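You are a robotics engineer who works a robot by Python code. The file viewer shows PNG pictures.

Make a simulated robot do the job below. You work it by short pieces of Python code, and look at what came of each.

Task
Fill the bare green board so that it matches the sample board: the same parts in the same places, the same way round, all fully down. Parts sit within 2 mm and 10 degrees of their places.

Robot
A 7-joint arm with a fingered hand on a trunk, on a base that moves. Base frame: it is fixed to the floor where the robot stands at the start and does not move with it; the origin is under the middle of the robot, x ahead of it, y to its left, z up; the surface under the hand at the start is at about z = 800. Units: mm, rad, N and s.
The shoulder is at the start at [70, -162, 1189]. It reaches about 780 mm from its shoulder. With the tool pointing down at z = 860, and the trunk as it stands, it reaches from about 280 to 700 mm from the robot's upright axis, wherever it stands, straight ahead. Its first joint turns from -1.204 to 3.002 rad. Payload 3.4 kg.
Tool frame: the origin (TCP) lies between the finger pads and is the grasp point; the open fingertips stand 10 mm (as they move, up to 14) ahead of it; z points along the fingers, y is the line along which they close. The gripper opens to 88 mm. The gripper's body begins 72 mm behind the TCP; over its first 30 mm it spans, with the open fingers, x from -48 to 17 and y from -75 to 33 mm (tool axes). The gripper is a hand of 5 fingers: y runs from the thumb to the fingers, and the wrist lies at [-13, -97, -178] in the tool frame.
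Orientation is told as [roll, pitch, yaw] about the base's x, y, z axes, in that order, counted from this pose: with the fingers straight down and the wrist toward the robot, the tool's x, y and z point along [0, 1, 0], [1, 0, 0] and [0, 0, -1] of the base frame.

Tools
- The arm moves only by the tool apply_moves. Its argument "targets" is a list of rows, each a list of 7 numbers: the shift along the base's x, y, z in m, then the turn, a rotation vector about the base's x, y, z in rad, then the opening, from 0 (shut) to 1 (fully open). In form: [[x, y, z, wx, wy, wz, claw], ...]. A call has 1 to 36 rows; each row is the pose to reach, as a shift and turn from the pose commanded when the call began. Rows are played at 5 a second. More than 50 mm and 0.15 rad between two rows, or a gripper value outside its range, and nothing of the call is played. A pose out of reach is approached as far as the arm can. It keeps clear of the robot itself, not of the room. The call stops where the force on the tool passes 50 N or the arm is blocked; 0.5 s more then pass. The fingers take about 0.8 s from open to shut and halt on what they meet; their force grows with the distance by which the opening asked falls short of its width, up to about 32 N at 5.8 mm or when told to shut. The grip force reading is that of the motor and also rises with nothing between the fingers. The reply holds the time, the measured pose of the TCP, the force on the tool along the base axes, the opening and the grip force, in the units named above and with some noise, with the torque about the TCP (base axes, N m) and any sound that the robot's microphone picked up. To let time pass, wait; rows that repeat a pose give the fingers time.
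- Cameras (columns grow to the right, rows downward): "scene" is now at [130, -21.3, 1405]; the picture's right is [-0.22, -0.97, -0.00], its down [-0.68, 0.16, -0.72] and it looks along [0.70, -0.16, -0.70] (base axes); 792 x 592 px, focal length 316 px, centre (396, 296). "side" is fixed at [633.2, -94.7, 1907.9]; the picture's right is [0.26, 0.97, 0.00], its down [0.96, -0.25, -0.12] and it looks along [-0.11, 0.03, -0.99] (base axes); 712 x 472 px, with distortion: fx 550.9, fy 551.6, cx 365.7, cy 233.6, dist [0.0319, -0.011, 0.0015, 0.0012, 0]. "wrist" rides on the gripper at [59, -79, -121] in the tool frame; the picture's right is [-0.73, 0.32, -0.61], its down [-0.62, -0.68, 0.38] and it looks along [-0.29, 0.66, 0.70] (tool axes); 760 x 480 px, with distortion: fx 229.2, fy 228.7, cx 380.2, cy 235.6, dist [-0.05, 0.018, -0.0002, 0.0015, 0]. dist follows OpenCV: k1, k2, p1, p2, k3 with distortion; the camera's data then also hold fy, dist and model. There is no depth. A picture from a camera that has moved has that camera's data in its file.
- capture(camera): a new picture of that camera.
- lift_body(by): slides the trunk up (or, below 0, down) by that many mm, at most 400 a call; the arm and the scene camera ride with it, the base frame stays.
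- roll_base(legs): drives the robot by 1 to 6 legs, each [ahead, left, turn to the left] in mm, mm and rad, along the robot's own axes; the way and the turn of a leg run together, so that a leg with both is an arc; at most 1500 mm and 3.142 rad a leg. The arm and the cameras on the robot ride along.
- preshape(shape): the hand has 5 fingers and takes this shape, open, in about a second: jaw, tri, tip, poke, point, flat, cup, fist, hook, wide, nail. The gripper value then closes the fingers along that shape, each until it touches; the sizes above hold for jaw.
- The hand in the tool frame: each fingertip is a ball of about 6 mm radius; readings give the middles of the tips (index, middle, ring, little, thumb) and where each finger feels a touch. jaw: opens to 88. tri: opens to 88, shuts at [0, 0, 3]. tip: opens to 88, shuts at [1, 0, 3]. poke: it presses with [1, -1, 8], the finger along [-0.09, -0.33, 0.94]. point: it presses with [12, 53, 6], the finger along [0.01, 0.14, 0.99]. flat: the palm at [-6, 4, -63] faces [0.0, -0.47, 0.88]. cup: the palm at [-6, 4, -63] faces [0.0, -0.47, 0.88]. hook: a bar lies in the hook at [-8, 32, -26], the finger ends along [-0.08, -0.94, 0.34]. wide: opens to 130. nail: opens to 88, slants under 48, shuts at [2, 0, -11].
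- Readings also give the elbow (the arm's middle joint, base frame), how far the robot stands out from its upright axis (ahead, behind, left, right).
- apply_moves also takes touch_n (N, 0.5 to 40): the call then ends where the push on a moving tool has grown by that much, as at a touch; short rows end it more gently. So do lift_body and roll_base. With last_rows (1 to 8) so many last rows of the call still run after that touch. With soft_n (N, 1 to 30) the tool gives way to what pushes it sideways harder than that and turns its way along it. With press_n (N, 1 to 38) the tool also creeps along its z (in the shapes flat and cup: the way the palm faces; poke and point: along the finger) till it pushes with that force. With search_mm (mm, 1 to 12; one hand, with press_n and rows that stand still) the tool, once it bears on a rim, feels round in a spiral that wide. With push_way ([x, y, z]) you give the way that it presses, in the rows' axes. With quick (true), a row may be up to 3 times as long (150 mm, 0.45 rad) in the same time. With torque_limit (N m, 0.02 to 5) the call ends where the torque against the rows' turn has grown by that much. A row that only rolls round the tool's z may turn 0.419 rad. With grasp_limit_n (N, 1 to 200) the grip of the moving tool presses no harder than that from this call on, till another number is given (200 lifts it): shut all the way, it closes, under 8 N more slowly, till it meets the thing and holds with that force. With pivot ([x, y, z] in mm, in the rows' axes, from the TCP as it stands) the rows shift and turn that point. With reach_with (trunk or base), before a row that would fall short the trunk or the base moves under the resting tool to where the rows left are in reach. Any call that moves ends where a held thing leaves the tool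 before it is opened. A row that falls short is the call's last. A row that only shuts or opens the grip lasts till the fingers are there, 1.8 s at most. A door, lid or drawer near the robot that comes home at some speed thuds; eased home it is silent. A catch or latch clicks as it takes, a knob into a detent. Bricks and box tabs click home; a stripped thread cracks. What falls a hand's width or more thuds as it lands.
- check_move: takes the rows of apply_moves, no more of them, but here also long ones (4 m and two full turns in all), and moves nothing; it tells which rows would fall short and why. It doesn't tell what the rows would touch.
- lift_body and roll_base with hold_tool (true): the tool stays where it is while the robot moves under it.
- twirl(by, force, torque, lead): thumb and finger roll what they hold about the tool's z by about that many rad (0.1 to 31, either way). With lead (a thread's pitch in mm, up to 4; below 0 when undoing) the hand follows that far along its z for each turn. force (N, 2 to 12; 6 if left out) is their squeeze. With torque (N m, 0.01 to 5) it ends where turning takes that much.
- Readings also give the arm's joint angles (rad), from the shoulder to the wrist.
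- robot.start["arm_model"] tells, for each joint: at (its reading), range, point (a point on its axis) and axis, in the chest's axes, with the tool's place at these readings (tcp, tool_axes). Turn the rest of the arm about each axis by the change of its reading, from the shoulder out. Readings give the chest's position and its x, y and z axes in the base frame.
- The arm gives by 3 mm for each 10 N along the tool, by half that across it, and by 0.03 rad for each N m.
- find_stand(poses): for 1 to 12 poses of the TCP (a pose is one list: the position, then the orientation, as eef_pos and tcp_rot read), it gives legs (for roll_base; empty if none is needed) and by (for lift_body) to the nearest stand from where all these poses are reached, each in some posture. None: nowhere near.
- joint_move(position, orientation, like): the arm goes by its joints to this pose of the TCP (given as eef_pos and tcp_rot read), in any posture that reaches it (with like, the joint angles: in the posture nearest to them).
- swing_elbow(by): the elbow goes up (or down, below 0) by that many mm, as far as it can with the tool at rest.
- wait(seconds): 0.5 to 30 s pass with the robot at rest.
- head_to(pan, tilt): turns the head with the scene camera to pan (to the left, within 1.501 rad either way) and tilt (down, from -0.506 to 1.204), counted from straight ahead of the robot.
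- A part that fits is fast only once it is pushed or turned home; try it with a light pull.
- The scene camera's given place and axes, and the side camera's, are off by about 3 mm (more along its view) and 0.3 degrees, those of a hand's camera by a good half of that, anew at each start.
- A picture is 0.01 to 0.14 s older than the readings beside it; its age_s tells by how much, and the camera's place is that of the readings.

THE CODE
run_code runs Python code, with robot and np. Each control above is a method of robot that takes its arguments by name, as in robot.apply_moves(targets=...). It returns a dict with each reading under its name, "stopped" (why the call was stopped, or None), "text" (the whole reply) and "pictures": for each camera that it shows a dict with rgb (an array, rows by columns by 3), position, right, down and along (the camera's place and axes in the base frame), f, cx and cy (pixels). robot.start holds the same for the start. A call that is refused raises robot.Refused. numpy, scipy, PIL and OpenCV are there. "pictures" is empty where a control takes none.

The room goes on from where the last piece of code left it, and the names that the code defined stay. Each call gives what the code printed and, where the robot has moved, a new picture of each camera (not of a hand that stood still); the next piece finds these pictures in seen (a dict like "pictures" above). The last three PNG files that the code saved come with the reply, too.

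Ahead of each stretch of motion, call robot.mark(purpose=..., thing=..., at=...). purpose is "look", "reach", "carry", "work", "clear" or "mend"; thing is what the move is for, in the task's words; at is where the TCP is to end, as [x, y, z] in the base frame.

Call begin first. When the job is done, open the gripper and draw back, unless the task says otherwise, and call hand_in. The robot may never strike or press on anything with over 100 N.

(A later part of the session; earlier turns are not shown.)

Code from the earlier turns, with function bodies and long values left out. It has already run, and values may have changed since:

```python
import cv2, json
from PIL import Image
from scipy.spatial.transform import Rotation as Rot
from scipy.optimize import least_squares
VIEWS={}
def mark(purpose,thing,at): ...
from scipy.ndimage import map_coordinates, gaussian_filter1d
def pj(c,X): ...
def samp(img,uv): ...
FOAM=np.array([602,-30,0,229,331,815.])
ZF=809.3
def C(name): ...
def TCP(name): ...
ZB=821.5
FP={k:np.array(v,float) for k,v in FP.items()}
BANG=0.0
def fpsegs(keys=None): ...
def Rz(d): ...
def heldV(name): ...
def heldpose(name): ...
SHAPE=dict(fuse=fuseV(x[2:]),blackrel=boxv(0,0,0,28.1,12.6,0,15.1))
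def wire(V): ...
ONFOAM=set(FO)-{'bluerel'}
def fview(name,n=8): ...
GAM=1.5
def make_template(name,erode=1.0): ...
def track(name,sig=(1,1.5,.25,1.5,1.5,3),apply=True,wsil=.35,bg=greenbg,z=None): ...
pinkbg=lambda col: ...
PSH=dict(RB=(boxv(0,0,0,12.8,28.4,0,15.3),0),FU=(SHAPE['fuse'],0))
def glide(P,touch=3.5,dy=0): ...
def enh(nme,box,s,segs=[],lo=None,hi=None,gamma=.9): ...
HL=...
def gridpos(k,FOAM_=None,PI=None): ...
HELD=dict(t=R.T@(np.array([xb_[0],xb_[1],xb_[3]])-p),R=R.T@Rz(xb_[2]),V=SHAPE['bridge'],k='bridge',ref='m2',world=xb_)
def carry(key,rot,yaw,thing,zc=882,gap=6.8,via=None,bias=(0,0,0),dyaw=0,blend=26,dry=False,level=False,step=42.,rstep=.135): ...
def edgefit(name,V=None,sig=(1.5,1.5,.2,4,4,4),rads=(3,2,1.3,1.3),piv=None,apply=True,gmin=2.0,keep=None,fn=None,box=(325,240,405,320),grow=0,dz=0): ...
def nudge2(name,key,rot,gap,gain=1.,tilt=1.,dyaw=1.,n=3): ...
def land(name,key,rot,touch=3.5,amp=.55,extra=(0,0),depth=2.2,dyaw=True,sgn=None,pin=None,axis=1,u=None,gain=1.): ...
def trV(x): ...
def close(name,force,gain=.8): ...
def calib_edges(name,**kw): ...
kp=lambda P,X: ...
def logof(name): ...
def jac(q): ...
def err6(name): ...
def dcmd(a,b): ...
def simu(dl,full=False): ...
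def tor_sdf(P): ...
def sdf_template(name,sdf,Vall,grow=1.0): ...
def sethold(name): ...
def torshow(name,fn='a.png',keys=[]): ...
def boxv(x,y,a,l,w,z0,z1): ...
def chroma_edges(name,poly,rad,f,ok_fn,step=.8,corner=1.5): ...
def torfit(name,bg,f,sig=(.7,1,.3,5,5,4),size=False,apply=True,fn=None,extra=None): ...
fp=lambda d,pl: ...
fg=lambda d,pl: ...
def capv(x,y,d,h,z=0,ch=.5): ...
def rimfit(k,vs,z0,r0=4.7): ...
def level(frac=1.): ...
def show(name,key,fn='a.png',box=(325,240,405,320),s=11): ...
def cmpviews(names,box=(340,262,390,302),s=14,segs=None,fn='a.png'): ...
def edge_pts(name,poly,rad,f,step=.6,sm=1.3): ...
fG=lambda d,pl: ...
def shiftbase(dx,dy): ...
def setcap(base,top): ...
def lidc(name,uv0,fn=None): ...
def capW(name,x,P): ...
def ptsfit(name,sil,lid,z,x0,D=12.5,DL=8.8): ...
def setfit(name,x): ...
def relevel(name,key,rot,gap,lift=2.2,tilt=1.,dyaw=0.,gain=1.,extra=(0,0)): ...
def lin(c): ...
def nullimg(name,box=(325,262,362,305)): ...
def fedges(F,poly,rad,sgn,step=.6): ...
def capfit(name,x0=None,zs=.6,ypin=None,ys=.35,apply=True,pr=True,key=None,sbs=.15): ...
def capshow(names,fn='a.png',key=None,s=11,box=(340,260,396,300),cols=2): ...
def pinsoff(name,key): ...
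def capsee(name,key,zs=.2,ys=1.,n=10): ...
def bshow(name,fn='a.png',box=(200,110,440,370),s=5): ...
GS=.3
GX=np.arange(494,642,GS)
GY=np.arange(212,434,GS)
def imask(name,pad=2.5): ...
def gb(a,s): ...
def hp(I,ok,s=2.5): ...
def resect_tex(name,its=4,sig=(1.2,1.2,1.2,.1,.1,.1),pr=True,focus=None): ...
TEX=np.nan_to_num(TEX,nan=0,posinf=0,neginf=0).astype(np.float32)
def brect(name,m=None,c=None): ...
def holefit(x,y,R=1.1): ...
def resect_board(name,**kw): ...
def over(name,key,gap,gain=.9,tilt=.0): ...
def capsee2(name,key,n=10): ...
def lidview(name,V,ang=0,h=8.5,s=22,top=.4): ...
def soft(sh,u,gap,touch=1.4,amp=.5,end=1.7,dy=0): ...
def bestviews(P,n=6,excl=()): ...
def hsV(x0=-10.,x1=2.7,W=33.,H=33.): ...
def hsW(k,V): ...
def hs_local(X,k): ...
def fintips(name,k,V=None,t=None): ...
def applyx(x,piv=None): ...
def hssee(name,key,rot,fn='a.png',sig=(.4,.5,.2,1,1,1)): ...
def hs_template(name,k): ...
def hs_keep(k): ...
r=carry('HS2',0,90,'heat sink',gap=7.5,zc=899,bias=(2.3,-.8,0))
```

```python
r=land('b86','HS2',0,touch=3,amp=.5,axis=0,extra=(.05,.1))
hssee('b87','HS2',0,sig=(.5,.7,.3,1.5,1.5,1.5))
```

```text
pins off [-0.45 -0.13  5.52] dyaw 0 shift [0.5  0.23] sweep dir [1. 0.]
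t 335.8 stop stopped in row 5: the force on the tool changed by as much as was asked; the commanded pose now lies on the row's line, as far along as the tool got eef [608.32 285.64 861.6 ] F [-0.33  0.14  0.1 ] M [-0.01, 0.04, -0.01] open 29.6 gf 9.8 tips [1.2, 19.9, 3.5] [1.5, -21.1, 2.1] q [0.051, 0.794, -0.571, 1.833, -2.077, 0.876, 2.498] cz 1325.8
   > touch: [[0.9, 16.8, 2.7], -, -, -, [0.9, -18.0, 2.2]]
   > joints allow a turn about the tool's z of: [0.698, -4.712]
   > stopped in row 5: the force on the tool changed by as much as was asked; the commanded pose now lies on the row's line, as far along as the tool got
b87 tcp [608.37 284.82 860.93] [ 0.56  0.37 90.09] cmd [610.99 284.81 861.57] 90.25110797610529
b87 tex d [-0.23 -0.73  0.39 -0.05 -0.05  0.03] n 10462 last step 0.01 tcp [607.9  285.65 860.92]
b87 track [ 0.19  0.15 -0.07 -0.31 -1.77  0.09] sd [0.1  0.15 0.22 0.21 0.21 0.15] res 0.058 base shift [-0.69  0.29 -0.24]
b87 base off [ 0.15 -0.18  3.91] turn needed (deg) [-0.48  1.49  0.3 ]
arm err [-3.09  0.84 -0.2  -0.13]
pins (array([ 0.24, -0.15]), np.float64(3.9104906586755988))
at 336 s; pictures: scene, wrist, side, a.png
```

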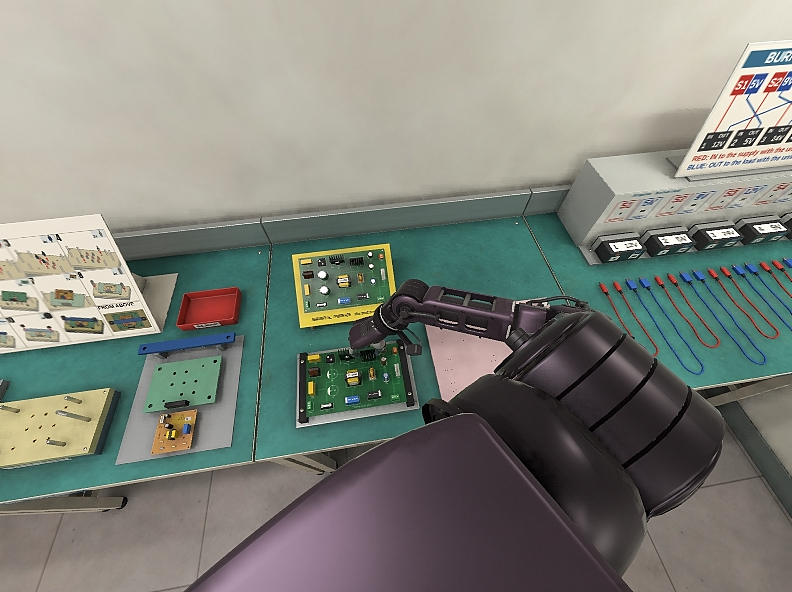

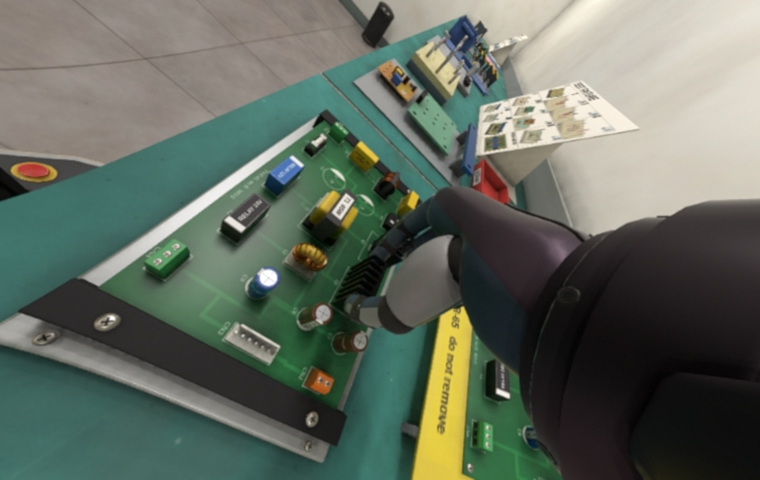

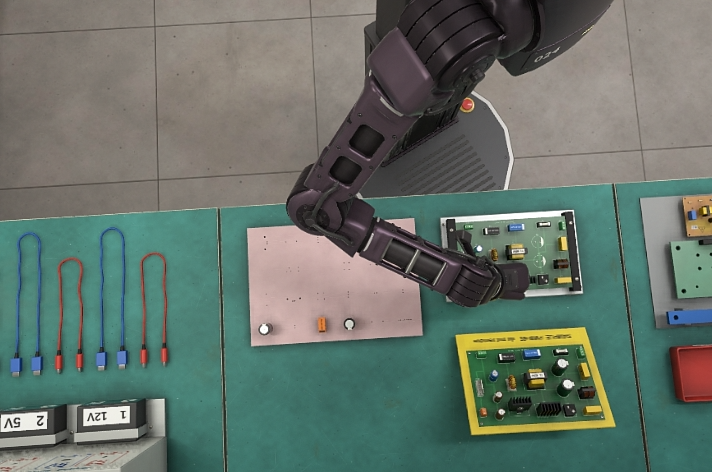

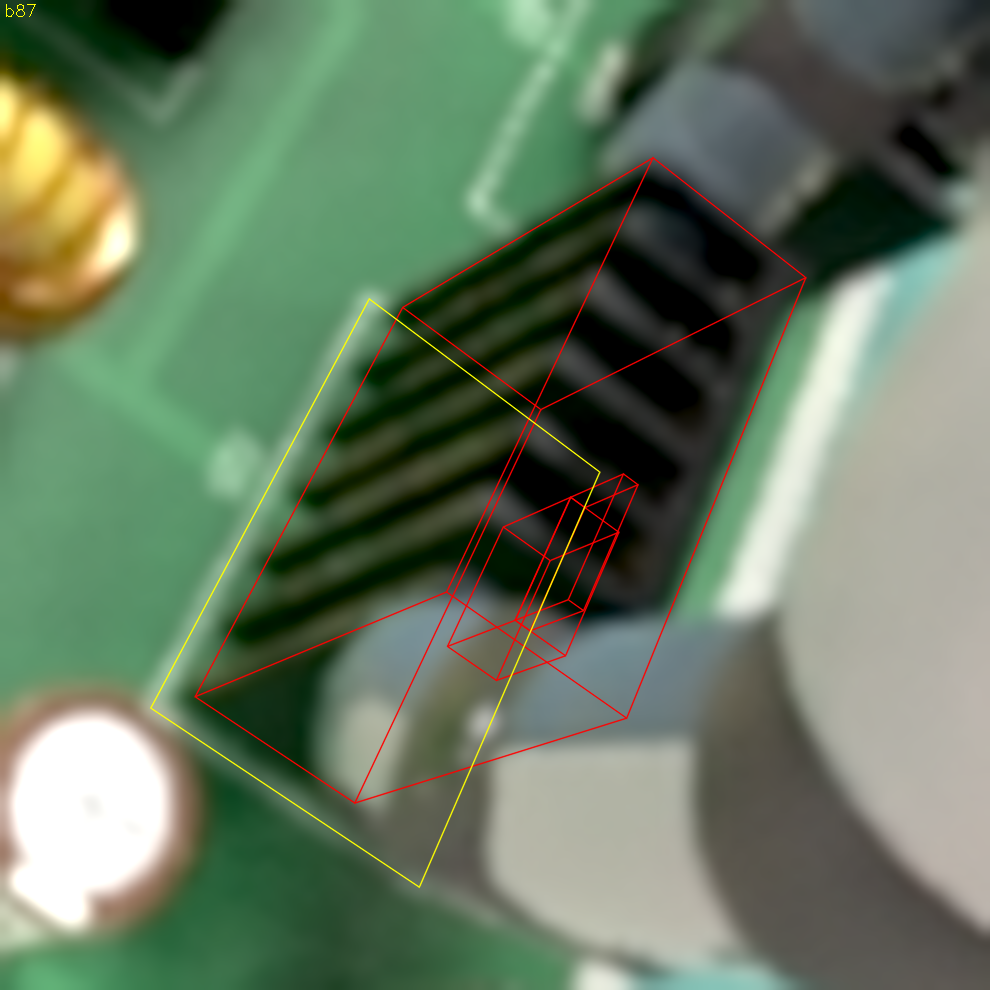

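```python
def lineoff(name,pose,A,B,rad=2.,sgn=None,ch=1,n=14):
    "offset in px of the strongest edge from the model line A-B (part frame)"
    c=C(name);b,Rp=pose;X=(np.array(A,float)+np.linspace(0,1,n)[:,None]*(np.array(B,float)-A))@Rp.T+b;uv=pj(c,X);t=uv[-1]-uv[0];t/=np.linalg.norm(t);nn=np.array([t[1],-t[0]])
    s=np.arange(-rad-2,rad+2.01,.125);pr=samp(lin(c).astype(np.float32),uv[:,None]+s[None,:,None]*nn).mean(0)[:,ch];g=gaussian_filter1d(pr,3,order=1,mode='nearest')*sgn
    k=np.abs(s)<=rad;j=np.where(k)[0][g[k].argmax()];return s[j]+.125*.5*(g[j-1]-g[j+1])/(g[j-1]-2*g[j]+g[j+1]),pr[::4]
def stripes(name,pose,z0,z1):
    "phase (mm along the part's y) of the fin edges between two heights"
    c=C(name);b,Rp=pose;y=np.arange(-10.6,10.6,.1);Z=np.linspace(z0,z1,12);P=np.stack([np.full((len(y),len(Z)),-10.5),*np.meshgrid(y,Z,indexing='ij')],-1)
    L=np.log(samp(c['rgb'],pj(c,P.reshape(-1,3)@Rp.T+b)).mean(-1)+3).reshape(len(y),-1).mean(1);L-=np.polyval(np.polyfit(y,L,1),y);f=(L*np.exp(-2j*np.pi*y/5.3)).sum();return -np.angle(f)/2/np.pi*5.3
x=HELD['world'];POS={'g18':(np.r_[x[:2],ZF],Rz(x[2])),'f18':(np.r_[x[:2],ZF],Rz(x[2]))}
for n in['b85','b86','b87']:
    V=VIEWS[n]['held'][:8];L=SHAPE['hsa'][:8];Rr=Rot.align_vectors(V-V.mean(0),L-L.mean(0))[0].as_matrix();POS[n]=(V.mean(0)-Rr@L.mean(0),Rr)
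for n,p in POS.items():
    print(n,'upper low',round(lineoff(n,p,(-10.5,16.6,2),(-10.5,16.6,9),sgn=1)[0],2),'upper high',round(lineoff(n,p,(-10.5,16.6,16),(-10.5,16.6,22),sgn=1)[0],2),'bottom',round(lineoff(n,p,(-9,-16.6,0),(-2,-16.6,0),sgn=-1,rad=1.5)[0],2),'stripes',round(stripes(n,p,5,12),2),round(stripes(n,p,20,29),2))
for n in['g18','b86','b87']:print(n,np.round(lineoff(n,POS[n],(-9,-16.6,0),(-2,-16.6,0),sgn=-1)[1]*1000).astype(int))
Image.fromarray(np.hstack([enh(n,(322,275,358,320),14,wire(SHAPE['hsa'][:8]@POS[n][1].T+POS[n][0]),lo=3,hi=h,gamma=.8) for n,h in[('g18',170),('b86',90),('b87',90)]])).save('a.png')
```

```text
g18 upper low 0.69 upper high 0.71 bottom -0.28 stripes 1.13 0.95
f18 upper low 0.5 upper high 0.64 bottom -0.26 stripes 1.08 1.06
b85 upper low 0.79 upper high 0.69 bottom -1.12 stripes 1.06 0.92
b86 upper low 0.88 upper high 0.72 bottom -0.22 stripes 1.05 0.83
b87 upper low 0.68 upper high 0.62 bottom -2.02 stripes 1.06 0.86
g18 [248 239 231 225 218 205 181 142  98  61  39  30  30  32  34  37  40]
b86 [92 87 73 58 47 38 31 25 21 18 17 17 17 18 19 20 20]
b87 [64 74 77 70 56 42 31 24 20 18 18 19 20 21 23 26 27]
at 336 s; pictures: a.png
```

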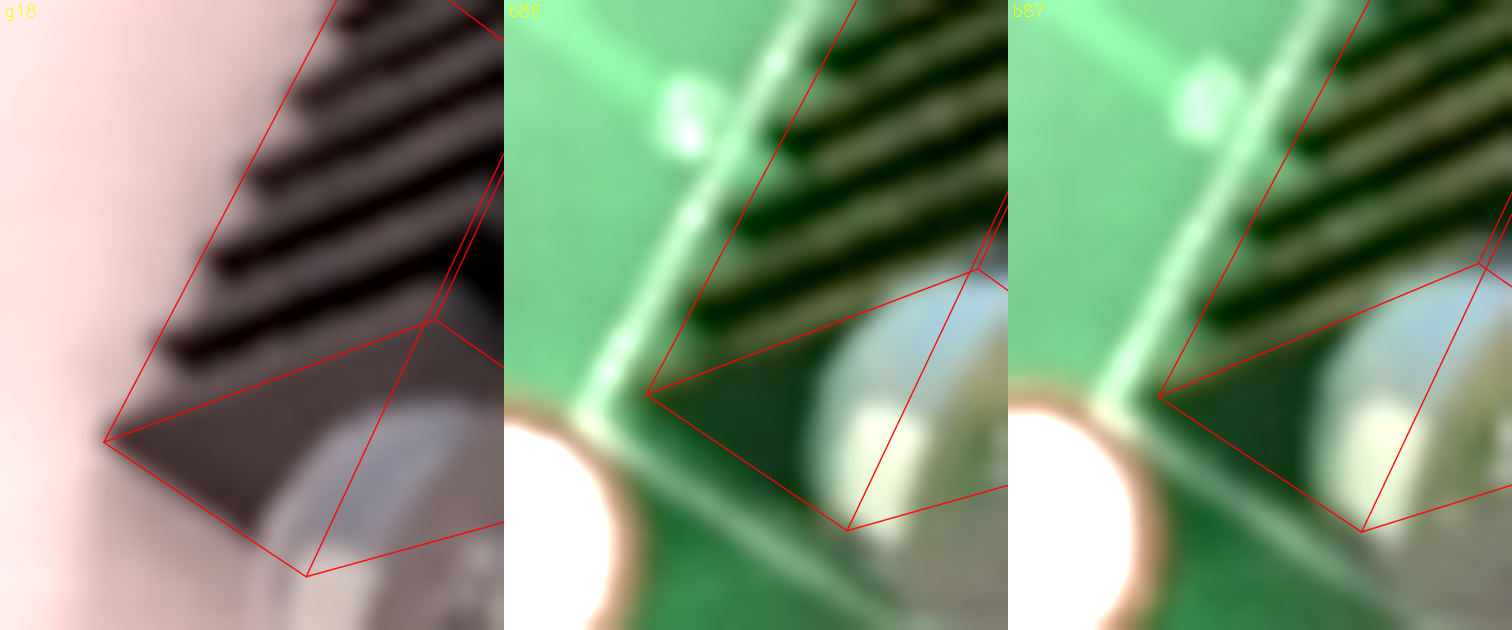

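```python
import inspect
hssee('b88','HS2',0)
print(HELD['V'].shape if hasattr(HELD['V'],'shape') else type(HELD['V']))
print(FP['HS2'],FP['HS1'])
b,Rp=heldpose('b88');print(b,np.degrees(Rot.from_matrix(Rp).as_rotvec()))
Image.fromarray(enh('b88',(280,200,460,380),5,[],lo=5,hi=170,gamma=.7)).save('b.png')
```

```text
b88 tcp [608.37 284.82 860.93] [ 0.56  0.37 90.09] cmd [610.99 284.81 861.12] 90.25110797610529
b88 tex d [-0.23 -0.72  0.39 -0.05 -0.05  0.03] n 10505 last step 0.01 tcp [607.91 285.65 860.91]
b88 track [ 0.16  0.17 -0.04 -0.23 -1.66  0.07] sd [0.08 0.12 0.16 0.21 0.2  0.14] res 0.058 base shift [-0.66  0.28 -0.2 ]
b88 base off [ 0.12 -0.2   3.86] turn needed (deg) [-0.41  1.38  0.28]
arm err [-3.09  0.83 -0.21 -0.13]
pins (array([ 0.2 , -0.18]), np.float64(3.8622950553254896))
(24, 3)
[613.15 286.45  23.29  35.3 ] [617.04 334.5   23.31  35.3 ]
[613.27 286.24 828.09] [ 0.41 -1.38 -0.13]
at 336 s; pictures: a.png, b.png
```

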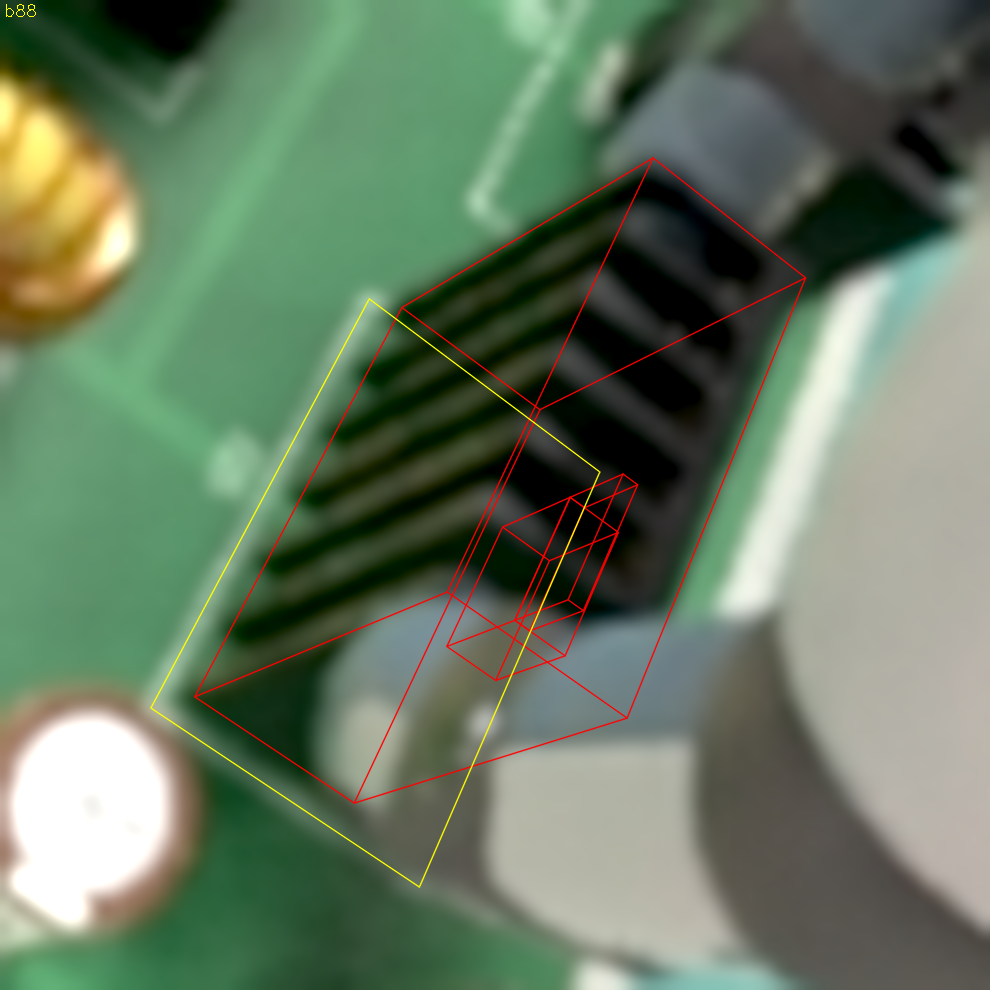

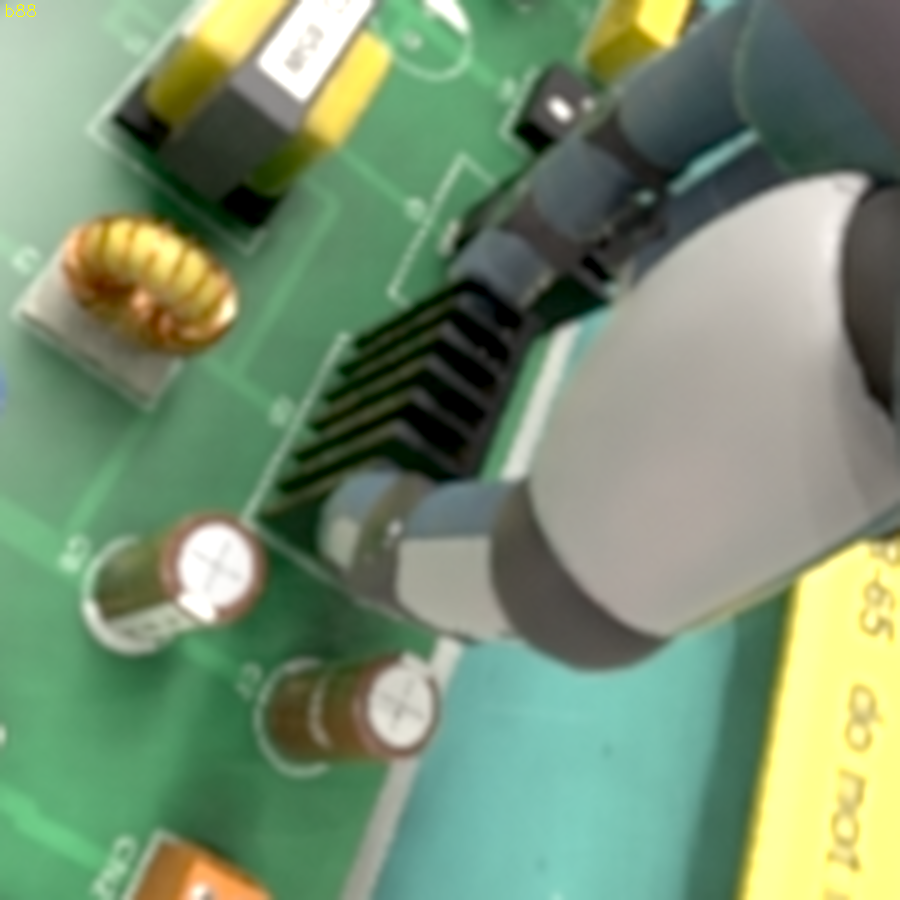

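```python
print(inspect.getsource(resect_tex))
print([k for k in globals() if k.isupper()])
print(BANG)
for n in ['b78','b79','b80','b81','b82','b83','b84','b85','b86','b87','b88']:
    try:
        c=C(n);V=c.get('held');
        if V is not None:
            V=np.array(V);print(n,V[:8][V[:8,2].argsort()[:4]].mean(0),TCP(n)[0])
    except Exception as e: print(n,e)
```

```text
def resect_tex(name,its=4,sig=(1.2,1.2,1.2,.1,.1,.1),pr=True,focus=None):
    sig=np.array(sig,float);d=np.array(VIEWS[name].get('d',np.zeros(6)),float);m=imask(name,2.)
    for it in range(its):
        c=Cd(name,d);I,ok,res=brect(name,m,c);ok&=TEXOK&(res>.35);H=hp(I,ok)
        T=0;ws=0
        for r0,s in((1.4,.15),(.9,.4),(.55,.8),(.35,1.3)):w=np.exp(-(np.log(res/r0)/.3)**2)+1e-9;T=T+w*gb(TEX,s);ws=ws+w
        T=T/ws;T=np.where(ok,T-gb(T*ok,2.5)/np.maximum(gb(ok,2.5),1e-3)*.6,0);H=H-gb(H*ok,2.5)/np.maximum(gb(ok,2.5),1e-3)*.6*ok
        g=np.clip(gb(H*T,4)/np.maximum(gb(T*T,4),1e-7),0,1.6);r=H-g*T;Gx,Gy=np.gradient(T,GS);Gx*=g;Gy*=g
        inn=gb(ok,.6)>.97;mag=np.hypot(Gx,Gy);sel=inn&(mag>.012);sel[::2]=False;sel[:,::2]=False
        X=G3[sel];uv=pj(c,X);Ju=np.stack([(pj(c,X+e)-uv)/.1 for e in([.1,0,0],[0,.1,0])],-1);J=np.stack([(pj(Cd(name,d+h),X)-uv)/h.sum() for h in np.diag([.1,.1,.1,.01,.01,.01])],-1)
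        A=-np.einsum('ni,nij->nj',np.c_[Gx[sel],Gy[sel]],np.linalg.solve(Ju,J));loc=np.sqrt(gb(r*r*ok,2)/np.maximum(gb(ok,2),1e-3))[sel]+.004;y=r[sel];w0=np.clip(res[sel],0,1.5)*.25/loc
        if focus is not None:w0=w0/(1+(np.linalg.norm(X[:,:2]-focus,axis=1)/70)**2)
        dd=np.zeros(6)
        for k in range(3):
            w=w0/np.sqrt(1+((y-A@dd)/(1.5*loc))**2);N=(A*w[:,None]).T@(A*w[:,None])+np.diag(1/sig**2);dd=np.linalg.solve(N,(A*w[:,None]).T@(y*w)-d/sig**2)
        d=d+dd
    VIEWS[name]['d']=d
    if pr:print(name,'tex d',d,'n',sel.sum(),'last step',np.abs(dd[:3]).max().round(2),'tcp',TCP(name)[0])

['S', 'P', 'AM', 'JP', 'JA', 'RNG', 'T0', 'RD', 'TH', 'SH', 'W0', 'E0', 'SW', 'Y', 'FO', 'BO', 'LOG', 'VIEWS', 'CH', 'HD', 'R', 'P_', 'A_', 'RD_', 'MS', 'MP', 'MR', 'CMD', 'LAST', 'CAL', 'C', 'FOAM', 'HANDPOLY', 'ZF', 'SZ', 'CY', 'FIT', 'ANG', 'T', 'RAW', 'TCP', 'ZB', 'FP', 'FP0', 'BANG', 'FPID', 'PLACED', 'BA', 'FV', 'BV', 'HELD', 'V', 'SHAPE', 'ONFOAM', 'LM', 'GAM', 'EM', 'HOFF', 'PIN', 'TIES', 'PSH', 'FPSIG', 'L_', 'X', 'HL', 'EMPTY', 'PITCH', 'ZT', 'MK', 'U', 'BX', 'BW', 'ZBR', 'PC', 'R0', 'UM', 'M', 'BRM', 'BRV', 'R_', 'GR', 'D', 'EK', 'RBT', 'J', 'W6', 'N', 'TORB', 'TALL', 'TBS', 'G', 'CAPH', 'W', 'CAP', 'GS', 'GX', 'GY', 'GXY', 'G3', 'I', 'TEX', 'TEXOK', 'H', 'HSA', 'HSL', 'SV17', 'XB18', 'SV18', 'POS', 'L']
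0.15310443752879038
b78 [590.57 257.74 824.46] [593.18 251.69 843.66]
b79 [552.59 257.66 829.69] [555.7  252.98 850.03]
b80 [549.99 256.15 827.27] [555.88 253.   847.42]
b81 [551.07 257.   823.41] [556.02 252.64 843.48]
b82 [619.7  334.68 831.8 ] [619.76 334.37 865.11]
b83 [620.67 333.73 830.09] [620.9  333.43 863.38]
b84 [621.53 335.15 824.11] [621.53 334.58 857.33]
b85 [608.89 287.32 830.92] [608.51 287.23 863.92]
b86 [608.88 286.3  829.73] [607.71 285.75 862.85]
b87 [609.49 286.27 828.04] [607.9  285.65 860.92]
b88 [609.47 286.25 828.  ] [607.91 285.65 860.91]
at 336 s; pictures: none, as the robot has not moved
```

```python
print(GS,GX[[0,-1]],GY[[0,-1]],TEX.shape)
print(HELD['V'][:8],HL.get('hsb'),PSH['HS1'][1],PSH['HS1'][0][:8].mean(0))
def texcrop(x0,x1,y0,y1,s=14,A=None):
    A=TEX if A is None else A
    xs=np.arange(x1,x0,-1/s);ys=np.arange(y1,y0,-1/s)
    from scipy.ndimage import map_coordinates
    I_=map_coordinates(A,np.meshgrid((xs-GX[0])/GS,(ys-GY[0])/GS,indexing='ij'),order=3)
    im=np.clip(128+I_*300,0,255).astype(np.uint8);im=np.dstack([im]*3).copy()
    f=lambda p:(int(round((y1-p[1])*s*16)),int(round((x1-p[0])*s*16)))
    return im,f
im,f=texcrop(595,635,262,360,12)
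for key,rot in(('HS2',0),('HS1',PSH['HS1'][1])):
    for h in((1.5,12.5),(1.5,-12.5)):
        p=FP[key][:2]+(Rz(rot+BANG)@[*h,0])[:2];cv2.circle(im,f(p),22*16,(255,0,0),1,cv2.LINE_AA,4)
    q=fpsegs([key])[0];cv2.polylines(im,[np.array([f(p) for p in q])],True,(255,255,0),1,cv2.LINE_AA,4)
Image.fromarray(im).save('a.png')
```

```text
0.3 [494.  641.9] [212.  433.7] (494, 740)
[[-10.5 -16.6   0. ]
 [  2.9 -16.6   0. ]
 [  2.9  16.6   0. ]
 [-10.5  16.6   0. ]
 [-10.5 -16.6  33.1]
 [  2.9 -16.6  33.1]
 [  2.9  16.6  33.1]
 [-10.5  16.6  33.1]] [(12.5, 1.5), (-12.5, 1.5)] 90 [ 0.   -3.8  16.55]
at 336 s; pictures: a.png
```

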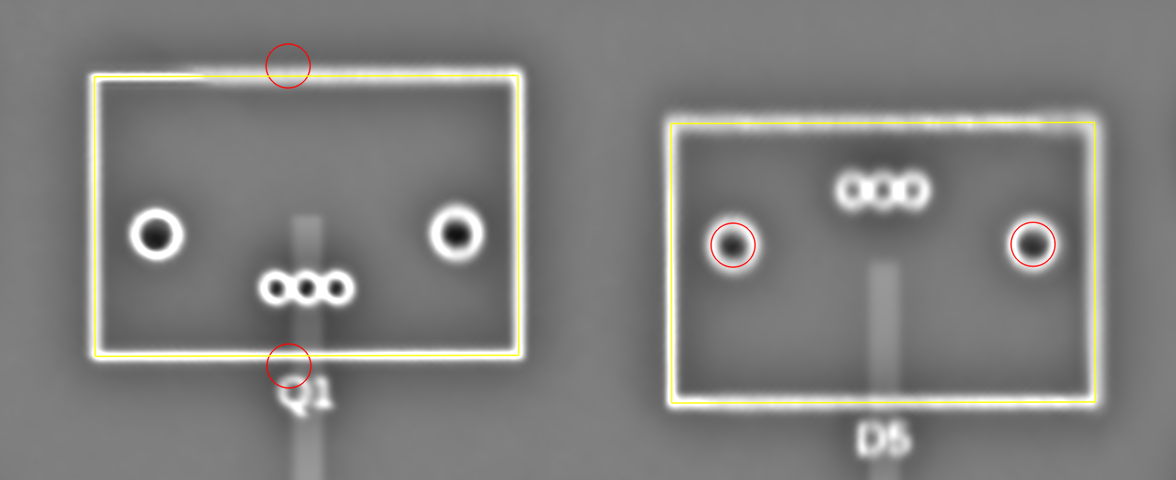

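```python
mark('mend','heat sink',(*FP['HS2'][:2],857))
r=glide([[0,.25,0],[0,.5,-.2],[0,.75,-.45],[0,1.0,-.75],[0,1.05,-1.2],[0,.9,-2.0],[0,.75,-3.0],[0,.7,-4.0],[0,.7,-5.0],[0,.7,-6.0]],2.6)
print(r['text'][:600])
hssee('b89','HS2',0)
```

```text
t 337.8 stop stopped in row 7: the force on the tool changed by as much as was asked; the commanded pose now lies on the row's line, as far along as the tool got eef [608.03 286.09 861.2 ] F [-0.37  0.33  1.5 ] M [0.02, 0.0, -0.02] open 29.6 gf 10.7 tips [1.2, 19.9, 3.5] [1.5, -21.1, 2.1] q [0.051, 0.792, -0.571, 1.831, -2.079, 0.876, 2.499] cz 1325.8
   > touch: [[1.6, 16.2, 3.6], -, -, -, [1.5, -18.5, 2.2]]
   > joints allow a turn about the tool's z of: [0.698, -4.712]
   > stopped in row 7: the force on the tool changed by as much as was asked; the commanded pose now lies on the row's line, as far along as the tool got
time_s: 337.8
eef_pos: [652.3, 161.4, 861.2]
tcp_rot: [0.008, 0.003, 1.375]
ft_force: [-0.3, 0.4, 1.5]
moment: [0.02, 0.0, -0.02]
opening: 29.6
grasp_force: 10.7
shape: tip
fingertips: [[1.2, 19.9, 3.5], [-7.5, -2.1, -49.0], [-21.6, -4.5, -54.9], [-30.5, -4.6, -59.3], [1.5, -21.1, 2.1]]
touch: [[1.6, 16.2, 3.6], -, -, -, [1.5, -18.5, 2.2]]
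joint angles: [0.051, 0.792, -0.571, 1.831, -2.079, 0.876, 2.499]
elbow: [472.8, -123.1, 1098.7]
joints allow a turn about the tool's z of: [0.698, -4.712]
trunk travel left (down, up): [-813.0, 127.0]
robot x, y, heading: [261.0, 203.9, 0.3]
stands out: [41
b89 tcp [606.91 284.96 860.17] [ 0.45  0.2  90.18] cmd [610.99 285.51 860.75] 90.25110797610529
b89 tex d [ 1.09 -0.77  0.83  0.08  0.03 -0.05] n 10336 last step 0.0 tcp [607.5  286.18 860.43]
b89 track [-0.02 -0.27 -0.16 -0.26 -3.08 -0.37] sd [0.07 0.1  0.15 0.15 0.14 0.11] res 0.035 base shift [-1.54 -0.1  -0.47]
b89 base off [ 0.62 -0.02  3.65] turn needed (deg) [-0.5   2.85 -0.17]
arm err [-3.5   0.66 -0.23 -0.14]
pins (array([0.79, 0.01]), np.float64(3.6524645737910078))
at 338 s; pictures: scene, wrist, side, a.png
```

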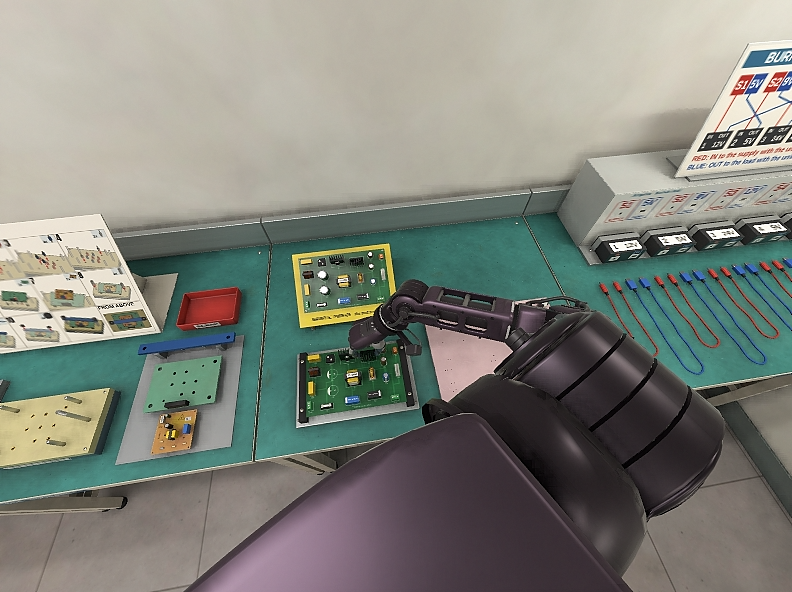

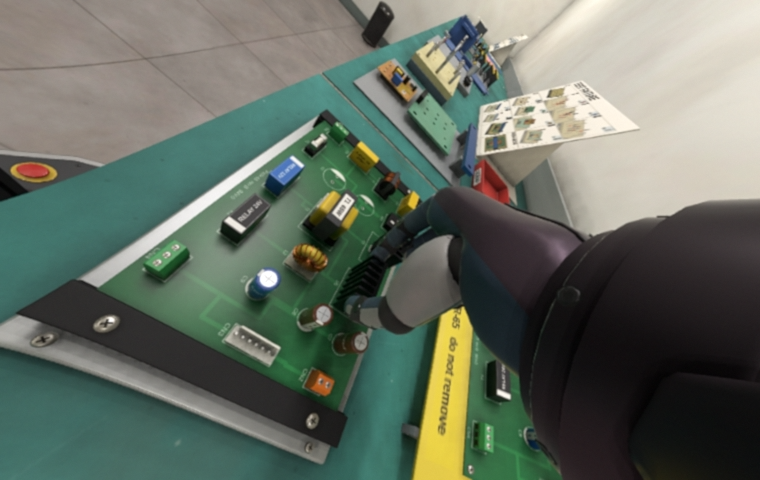

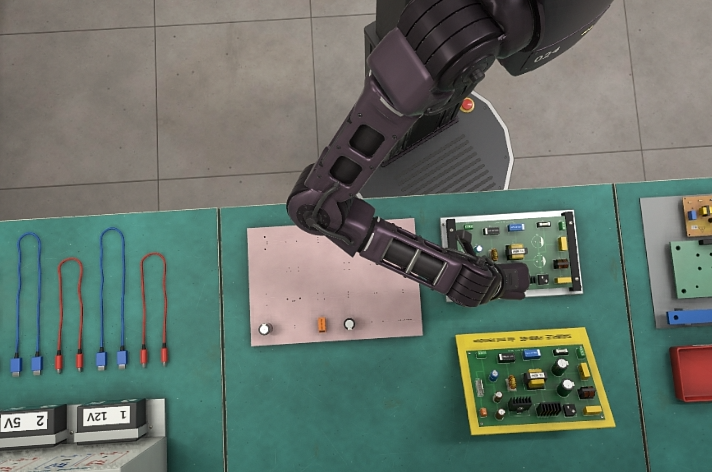

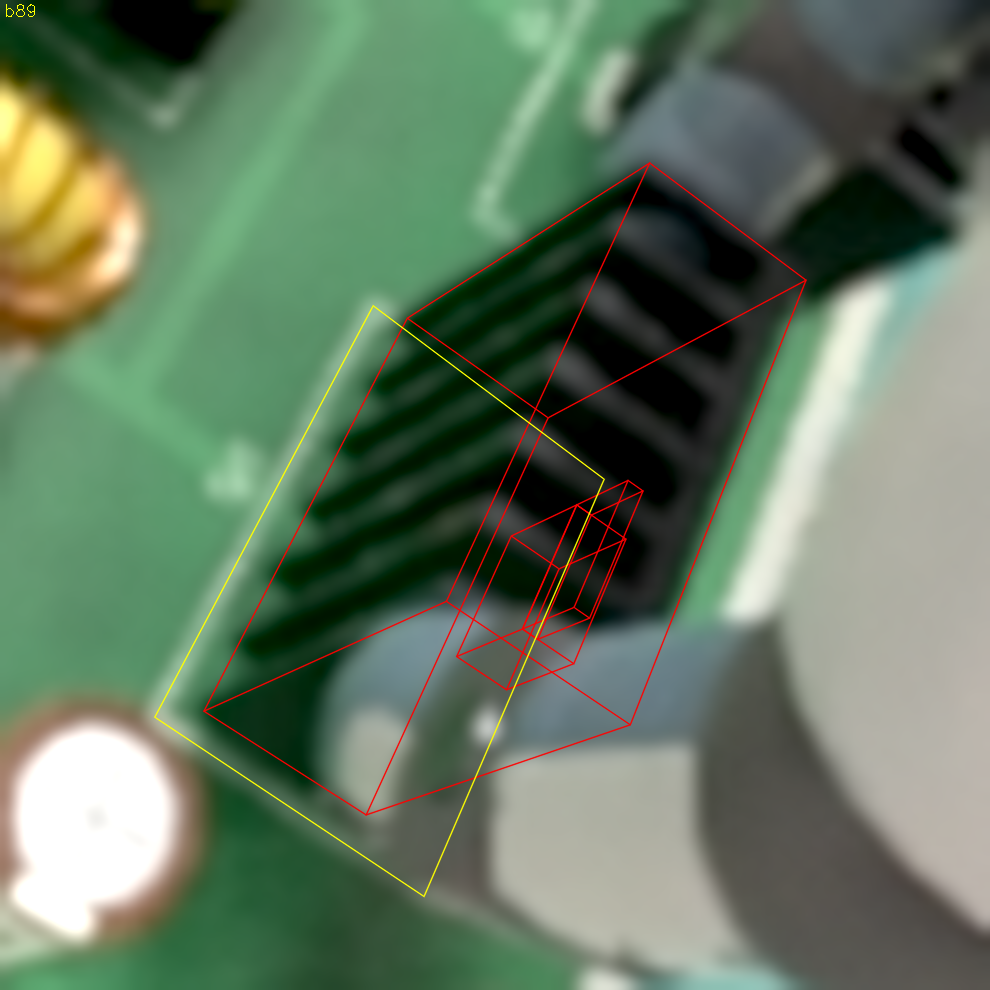

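```python
print(GAM, HELD['world'], gridpos('hsa'))
print([k for k in C('b89')])
ims=[enh(n,(315,235,415,335),6,[],lo=5,hi=hi,gamma=.7) for n,hi in(('g18',230),('h18',230),('b85',150),('b86',150),('b88',150),('b89',150))]
Image.fromarray(np.vstack([np.hstack(ims[:3]),np.hstack(ims[3:])])).save('a.png')
```

```text
1.5 [ 628.49 -113.85    0.21] [ 628.49 -113.9 ]
['position', 'right', 'down', 'along', 'f', 'cx', 'cy', 'fy', 'dist', 'model', 'age_s', 'rgb', 'psd', 'asd', 'keys', 'tips', 'cmd', 'placed', 'held', 'd']
at 338 s; pictures: a.png
```

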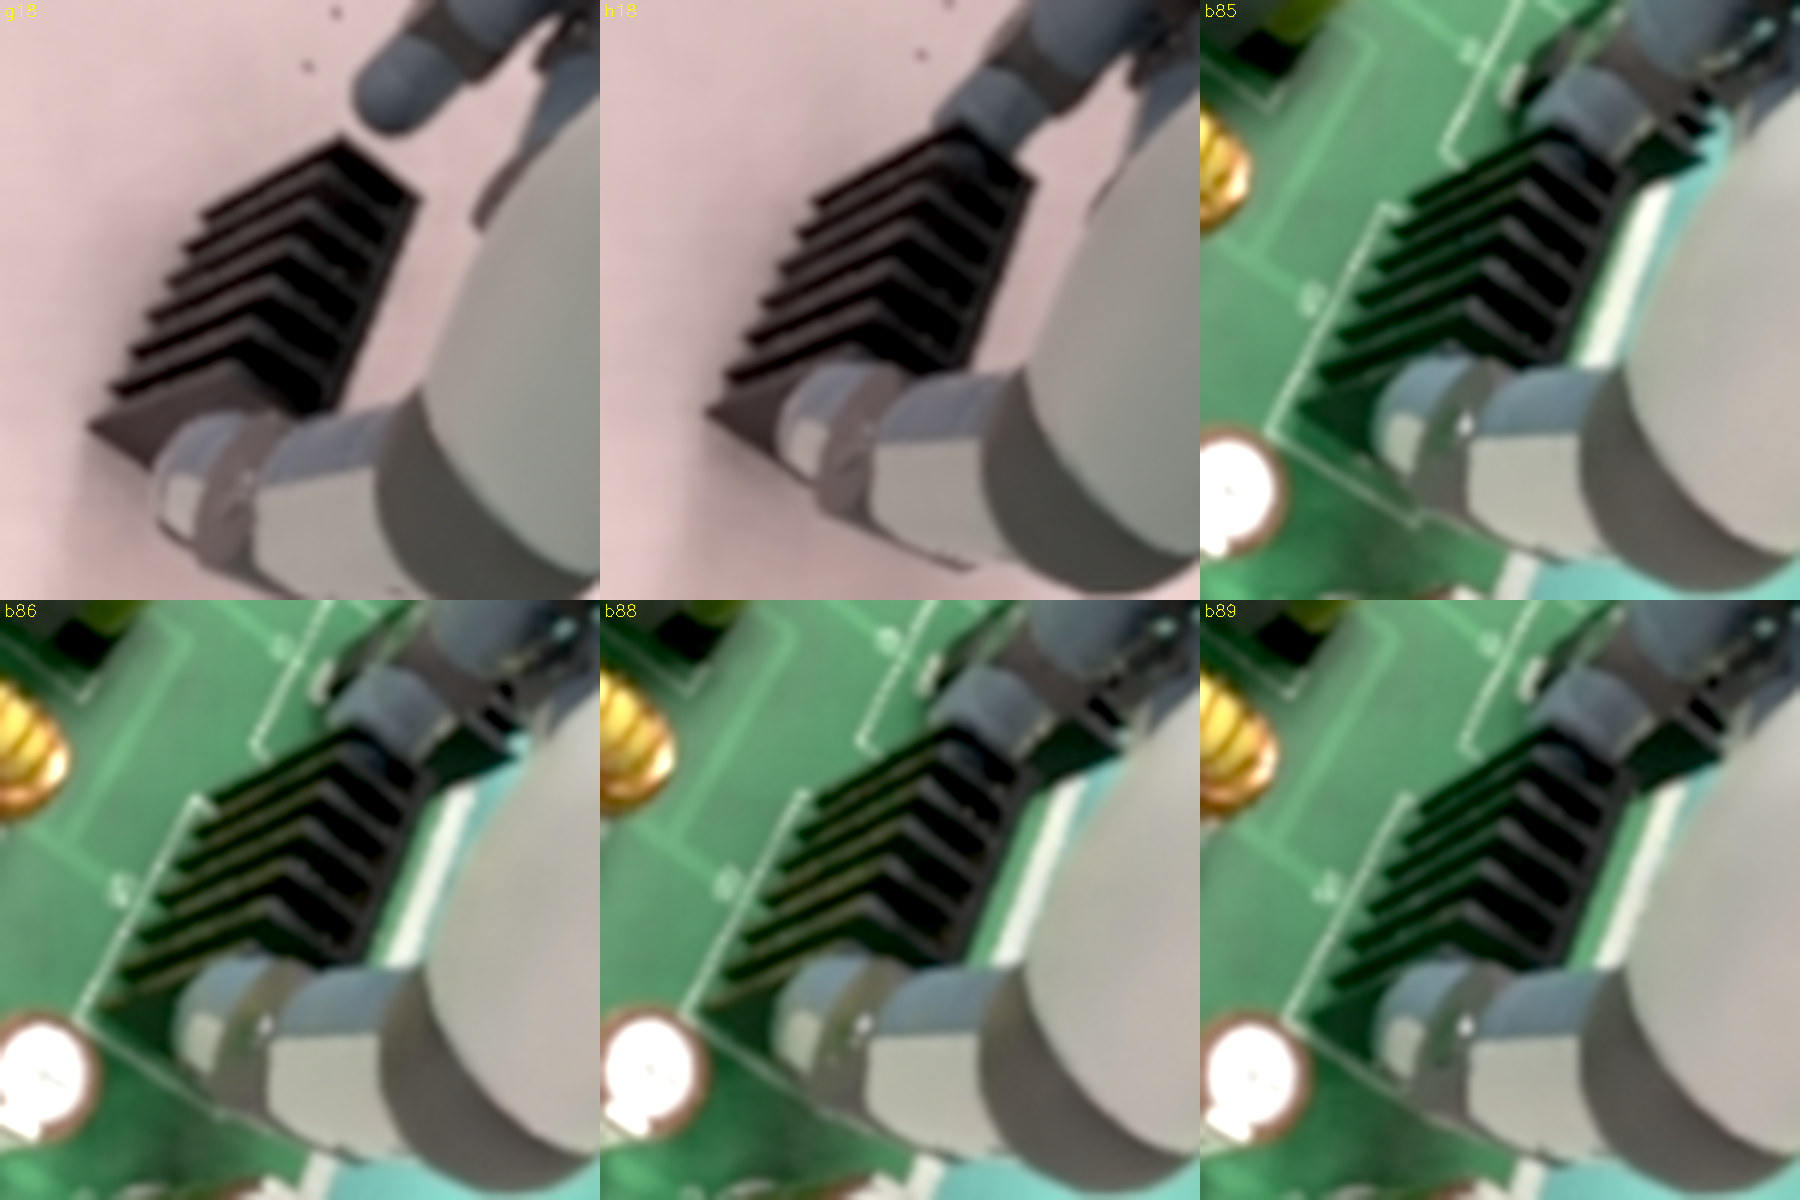

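```python
from scipy.ndimage import gaussian_filter,map_coordinates,distance_transform_edt
WB=(318,240,402,318);SS=8
def hs_ids(c,b,Rp,shp):
    tf,hy,xf,xp,xb,ht=shp;x0,y0,x1,y1=WB;idm=np.zeros(((y1-y0)*SS,(x1-x0)*SS),np.uint8)
    def poly(P,i):
        uv=pj(c,np.array(P,float)@Rp.T+b);q=((uv-[x0,y0]+.5)*SS-.5)*16;cv2.fillConvexPoly(idm,np.round(q).astype(np.int32),i,8,4)
    def box(xa,xb_,ya,yb,it,ifr,isd):
        poly([[xa,ya,0],[xa,yb,0],[xa,yb,ht],[xa,ya,ht]],ifr);poly([[xa,ya,0],[xb_,ya,0],[xb_,ya,ht],[xa,ya,ht]],isd);poly([[xa,ya,ht],[xb_,ya,ht],[xb_,yb,ht],[xa,yb,ht]],it)
    box(xp,xb,-hy,hy,1,4,5)
    for i,yc in enumerate(np.linspace(hy-tf/2,-hy+tf/2,6)):box(xf,xp,yc-tf/2,yc+tf/2,1,2,5 if i==5 else 3)
    return idm
def hs_cov(c,b,Rp,shp,sg):
    idm=hs_ids(c,b,Rp,shp);h,w=idm.shape;o=[]
    for i in range(6):
        m=cv2.resize((idm==i).astype(np.float32),(w//2,h//2),interpolation=cv2.INTER_AREA);m=cv2.GaussianBlur(m,(0,0),sg*SS/2);o.append(cv2.resize(m,(w//SS,h//SS),interpolation=cv2.INTER_AREA))
    return np.array(o)
def texproj(c,z=None):
    x0,y0,x1,y1=WB;xs=np.arange(585,640,.1);ys=np.arange(255,320,.1);Gq=np.stack(np.meshgrid(xs,ys,indexing='ij'),-1);T=map_coordinates(TEX,[(Gq[...,0]-GX[0])/GS,(Gq[...,1]-GY[0])/GS],order=1).ravel()
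    uv=pj(c,np.c_[Gq.reshape(-1,2),np.full(len(T),ZB)]);i=np.round((uv-[x0,y0]+.5)*2-.5).astype(int);ok=(i[:,0]>=0)&(i[:,1]>=0)&(i[:,0]<(x1-x0)*2)&(i[:,1]<(y1-y0)*2)
    A=np.zeros(((y1-y0)*2,(x1-x0)*2));Nn=A.copy();np.add.at(A,(i[ok,1],i[ok,0]),np.maximum(T[ok],0));np.add.at(Nn,(i[ok,1],i[ok,0]),1);A=A/np.maximum(Nn,1)
    return [cv2.resize(cv2.GaussianBlur(A,(0,0),s),(x1-x0,y1-y0),interpolation=cv2.INTER_AREA) for s in(.8,2.)]
def hs_mask(name,cov0):
    x0,y0,x1,y1=WB;yy,xx=np.mgrid[y0:y1,x0:x1];m=distance_transform_edt(cov0>.5)<3.2
    if name[0]=='g':
        m&=~((yy>301)&(xx>338));m&=~((yy<258.5)&(xx>373))
    else:
        m&=~((yy>292)&(xx>341.5)&(yy>292+(350-xx)*.9));m&=~((yy<266+np.minimum(xx-372,0)*2)&(xx>366))
        if name[0]=='b':m&=~((xx>374)&(distance_transform_edt(cov0>.5)>1.5));m&=~((yy<272)&(xx>383))
    return m&(yy<313)
def hs_prep(name,b,Rp,shp):
    c=C(name);x0,y0,x1,y1=WB;L=(np.clip(c['rgb'][y0:y1,x0:x1],0,255)/255.)**GAM;cov=hs_cov(c,b,Rp,shp,.8);m=hs_mask(name,cov[0]);yy,xx=np.mgrid[y0:y1,x0:x1]
    return dict(c=c,L=L,m=m,u=(xx-360)/25,v=(yy-285)/25,T=texproj(c) if name[0]=='b' else [],b=b,Rp=Rp)
def hs_res(D_,x,shp,sg,full=False):
    Rp=Rot.from_rotvec(np.radians(x[3:])).as_matrix()@D_['Rp'];cov=hs_cov(D_['c'],D_['b']+x[:3],Rp,shp,sg);u,v=D_['u'],D_['v'];m=D_['m']
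    sharp=cov-np.array([gaussian_filter(q,1.2) for q in cov])
    B=[cov[0]*q for q in(1,u,v,u*u,u*v,v*v,gaussian_filter(cov[0],3))]+[cov[0]*t*q for t in D_['T'] for q in(1,u,v)]+[cov[i]*q for i in(1,2,3,5) for q in(1,u,v)]+[cov[4]]+[sharp[0]*q for q in(1,u,v)]+[sharp[1],sharp[2]]
    A=np.stack([q[m] for q in B],1);Y_=D_['L'][m];w=1/(np.sqrt(gaussian_filter(D_['L'].mean(2),1.5)[m])+.08);Aw=A*w[:,None]
    co=np.linalg.solve(Aw.T@Aw+1e-4*np.eye(A.shape[1]),Aw.T@(Y_*w[:,None]));r=((Y_-A@co)*w[:,None])@[.3,.5,.2]
    if full:
        M_=np.zeros_like(D_['L']);M_[m]=A@co;return r,M_
    return r
shp=np.array([1.6,16.6,-10.5,0.,2.9,33.1]);gp=np.r_[gridpos('hsa'),ZF]
Dg=hs_prep('g18',gp,Rz(FOAM[2]),shp)
def fitshape(D_,shp,sg=.8):
    f=lambda p:np.r_[hs_res(D_,np.r_[p[7:9],0,0,0,0],p[:6],p[6])/.02*.4,(p[:6]-shp)/[.5,.4,.4,1,.4,.5],p[7:9]/.1]
    p=np.r_[shp,sg,0,0];s=least_squares(f,p,jac=lambda p:np.stack([(f(p+h)-f(p-h))/(2*h.sum()) for h in np.eye(9)*.07],1),loss='soft_l1',max_nfev=15);return s.x,np.sqrt(np.diag(np.linalg.inv(s.jac.T@s.jac)))
p,sd=fitshape(Dg,shp);print(p,sd);r,M_=hs_res(Dg,np.r_[p[7:9],0,0,0,0],p[:6],p[6],True);print(r.std())
def vis(D_,M_,k=1.):
    f=lambda A:cv2.resize((np.clip(A*k,0,1)**(.7/GAM)*255).astype(np.uint8),None,fx=7,fy=7,interpolation=cv2.INTER_CUBIC)
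    return np.hstack([f(D_['L']*D_['m'][...,None]),f(M_),cv2.resize(np.clip(128+(D_['L']-M_)*D_['m'][...,None]*1500*k,0,255).astype(np.uint8),None,fx=7,fy=7,interpolation=cv2.INTER_NEAREST)])
Image.fromarray(vis(Dg,M_)).save('a.png');SHP=p
```

```text
[  2.86  17.25 -10.09   0.11   2.97  32.64   0.48  -0.02   0.34] [0.09 0.05 0.1  0.25 0.11 0.08 0.05 0.1  0.06]
0.052794918281199116
at 338 s; pictures: a.png
```

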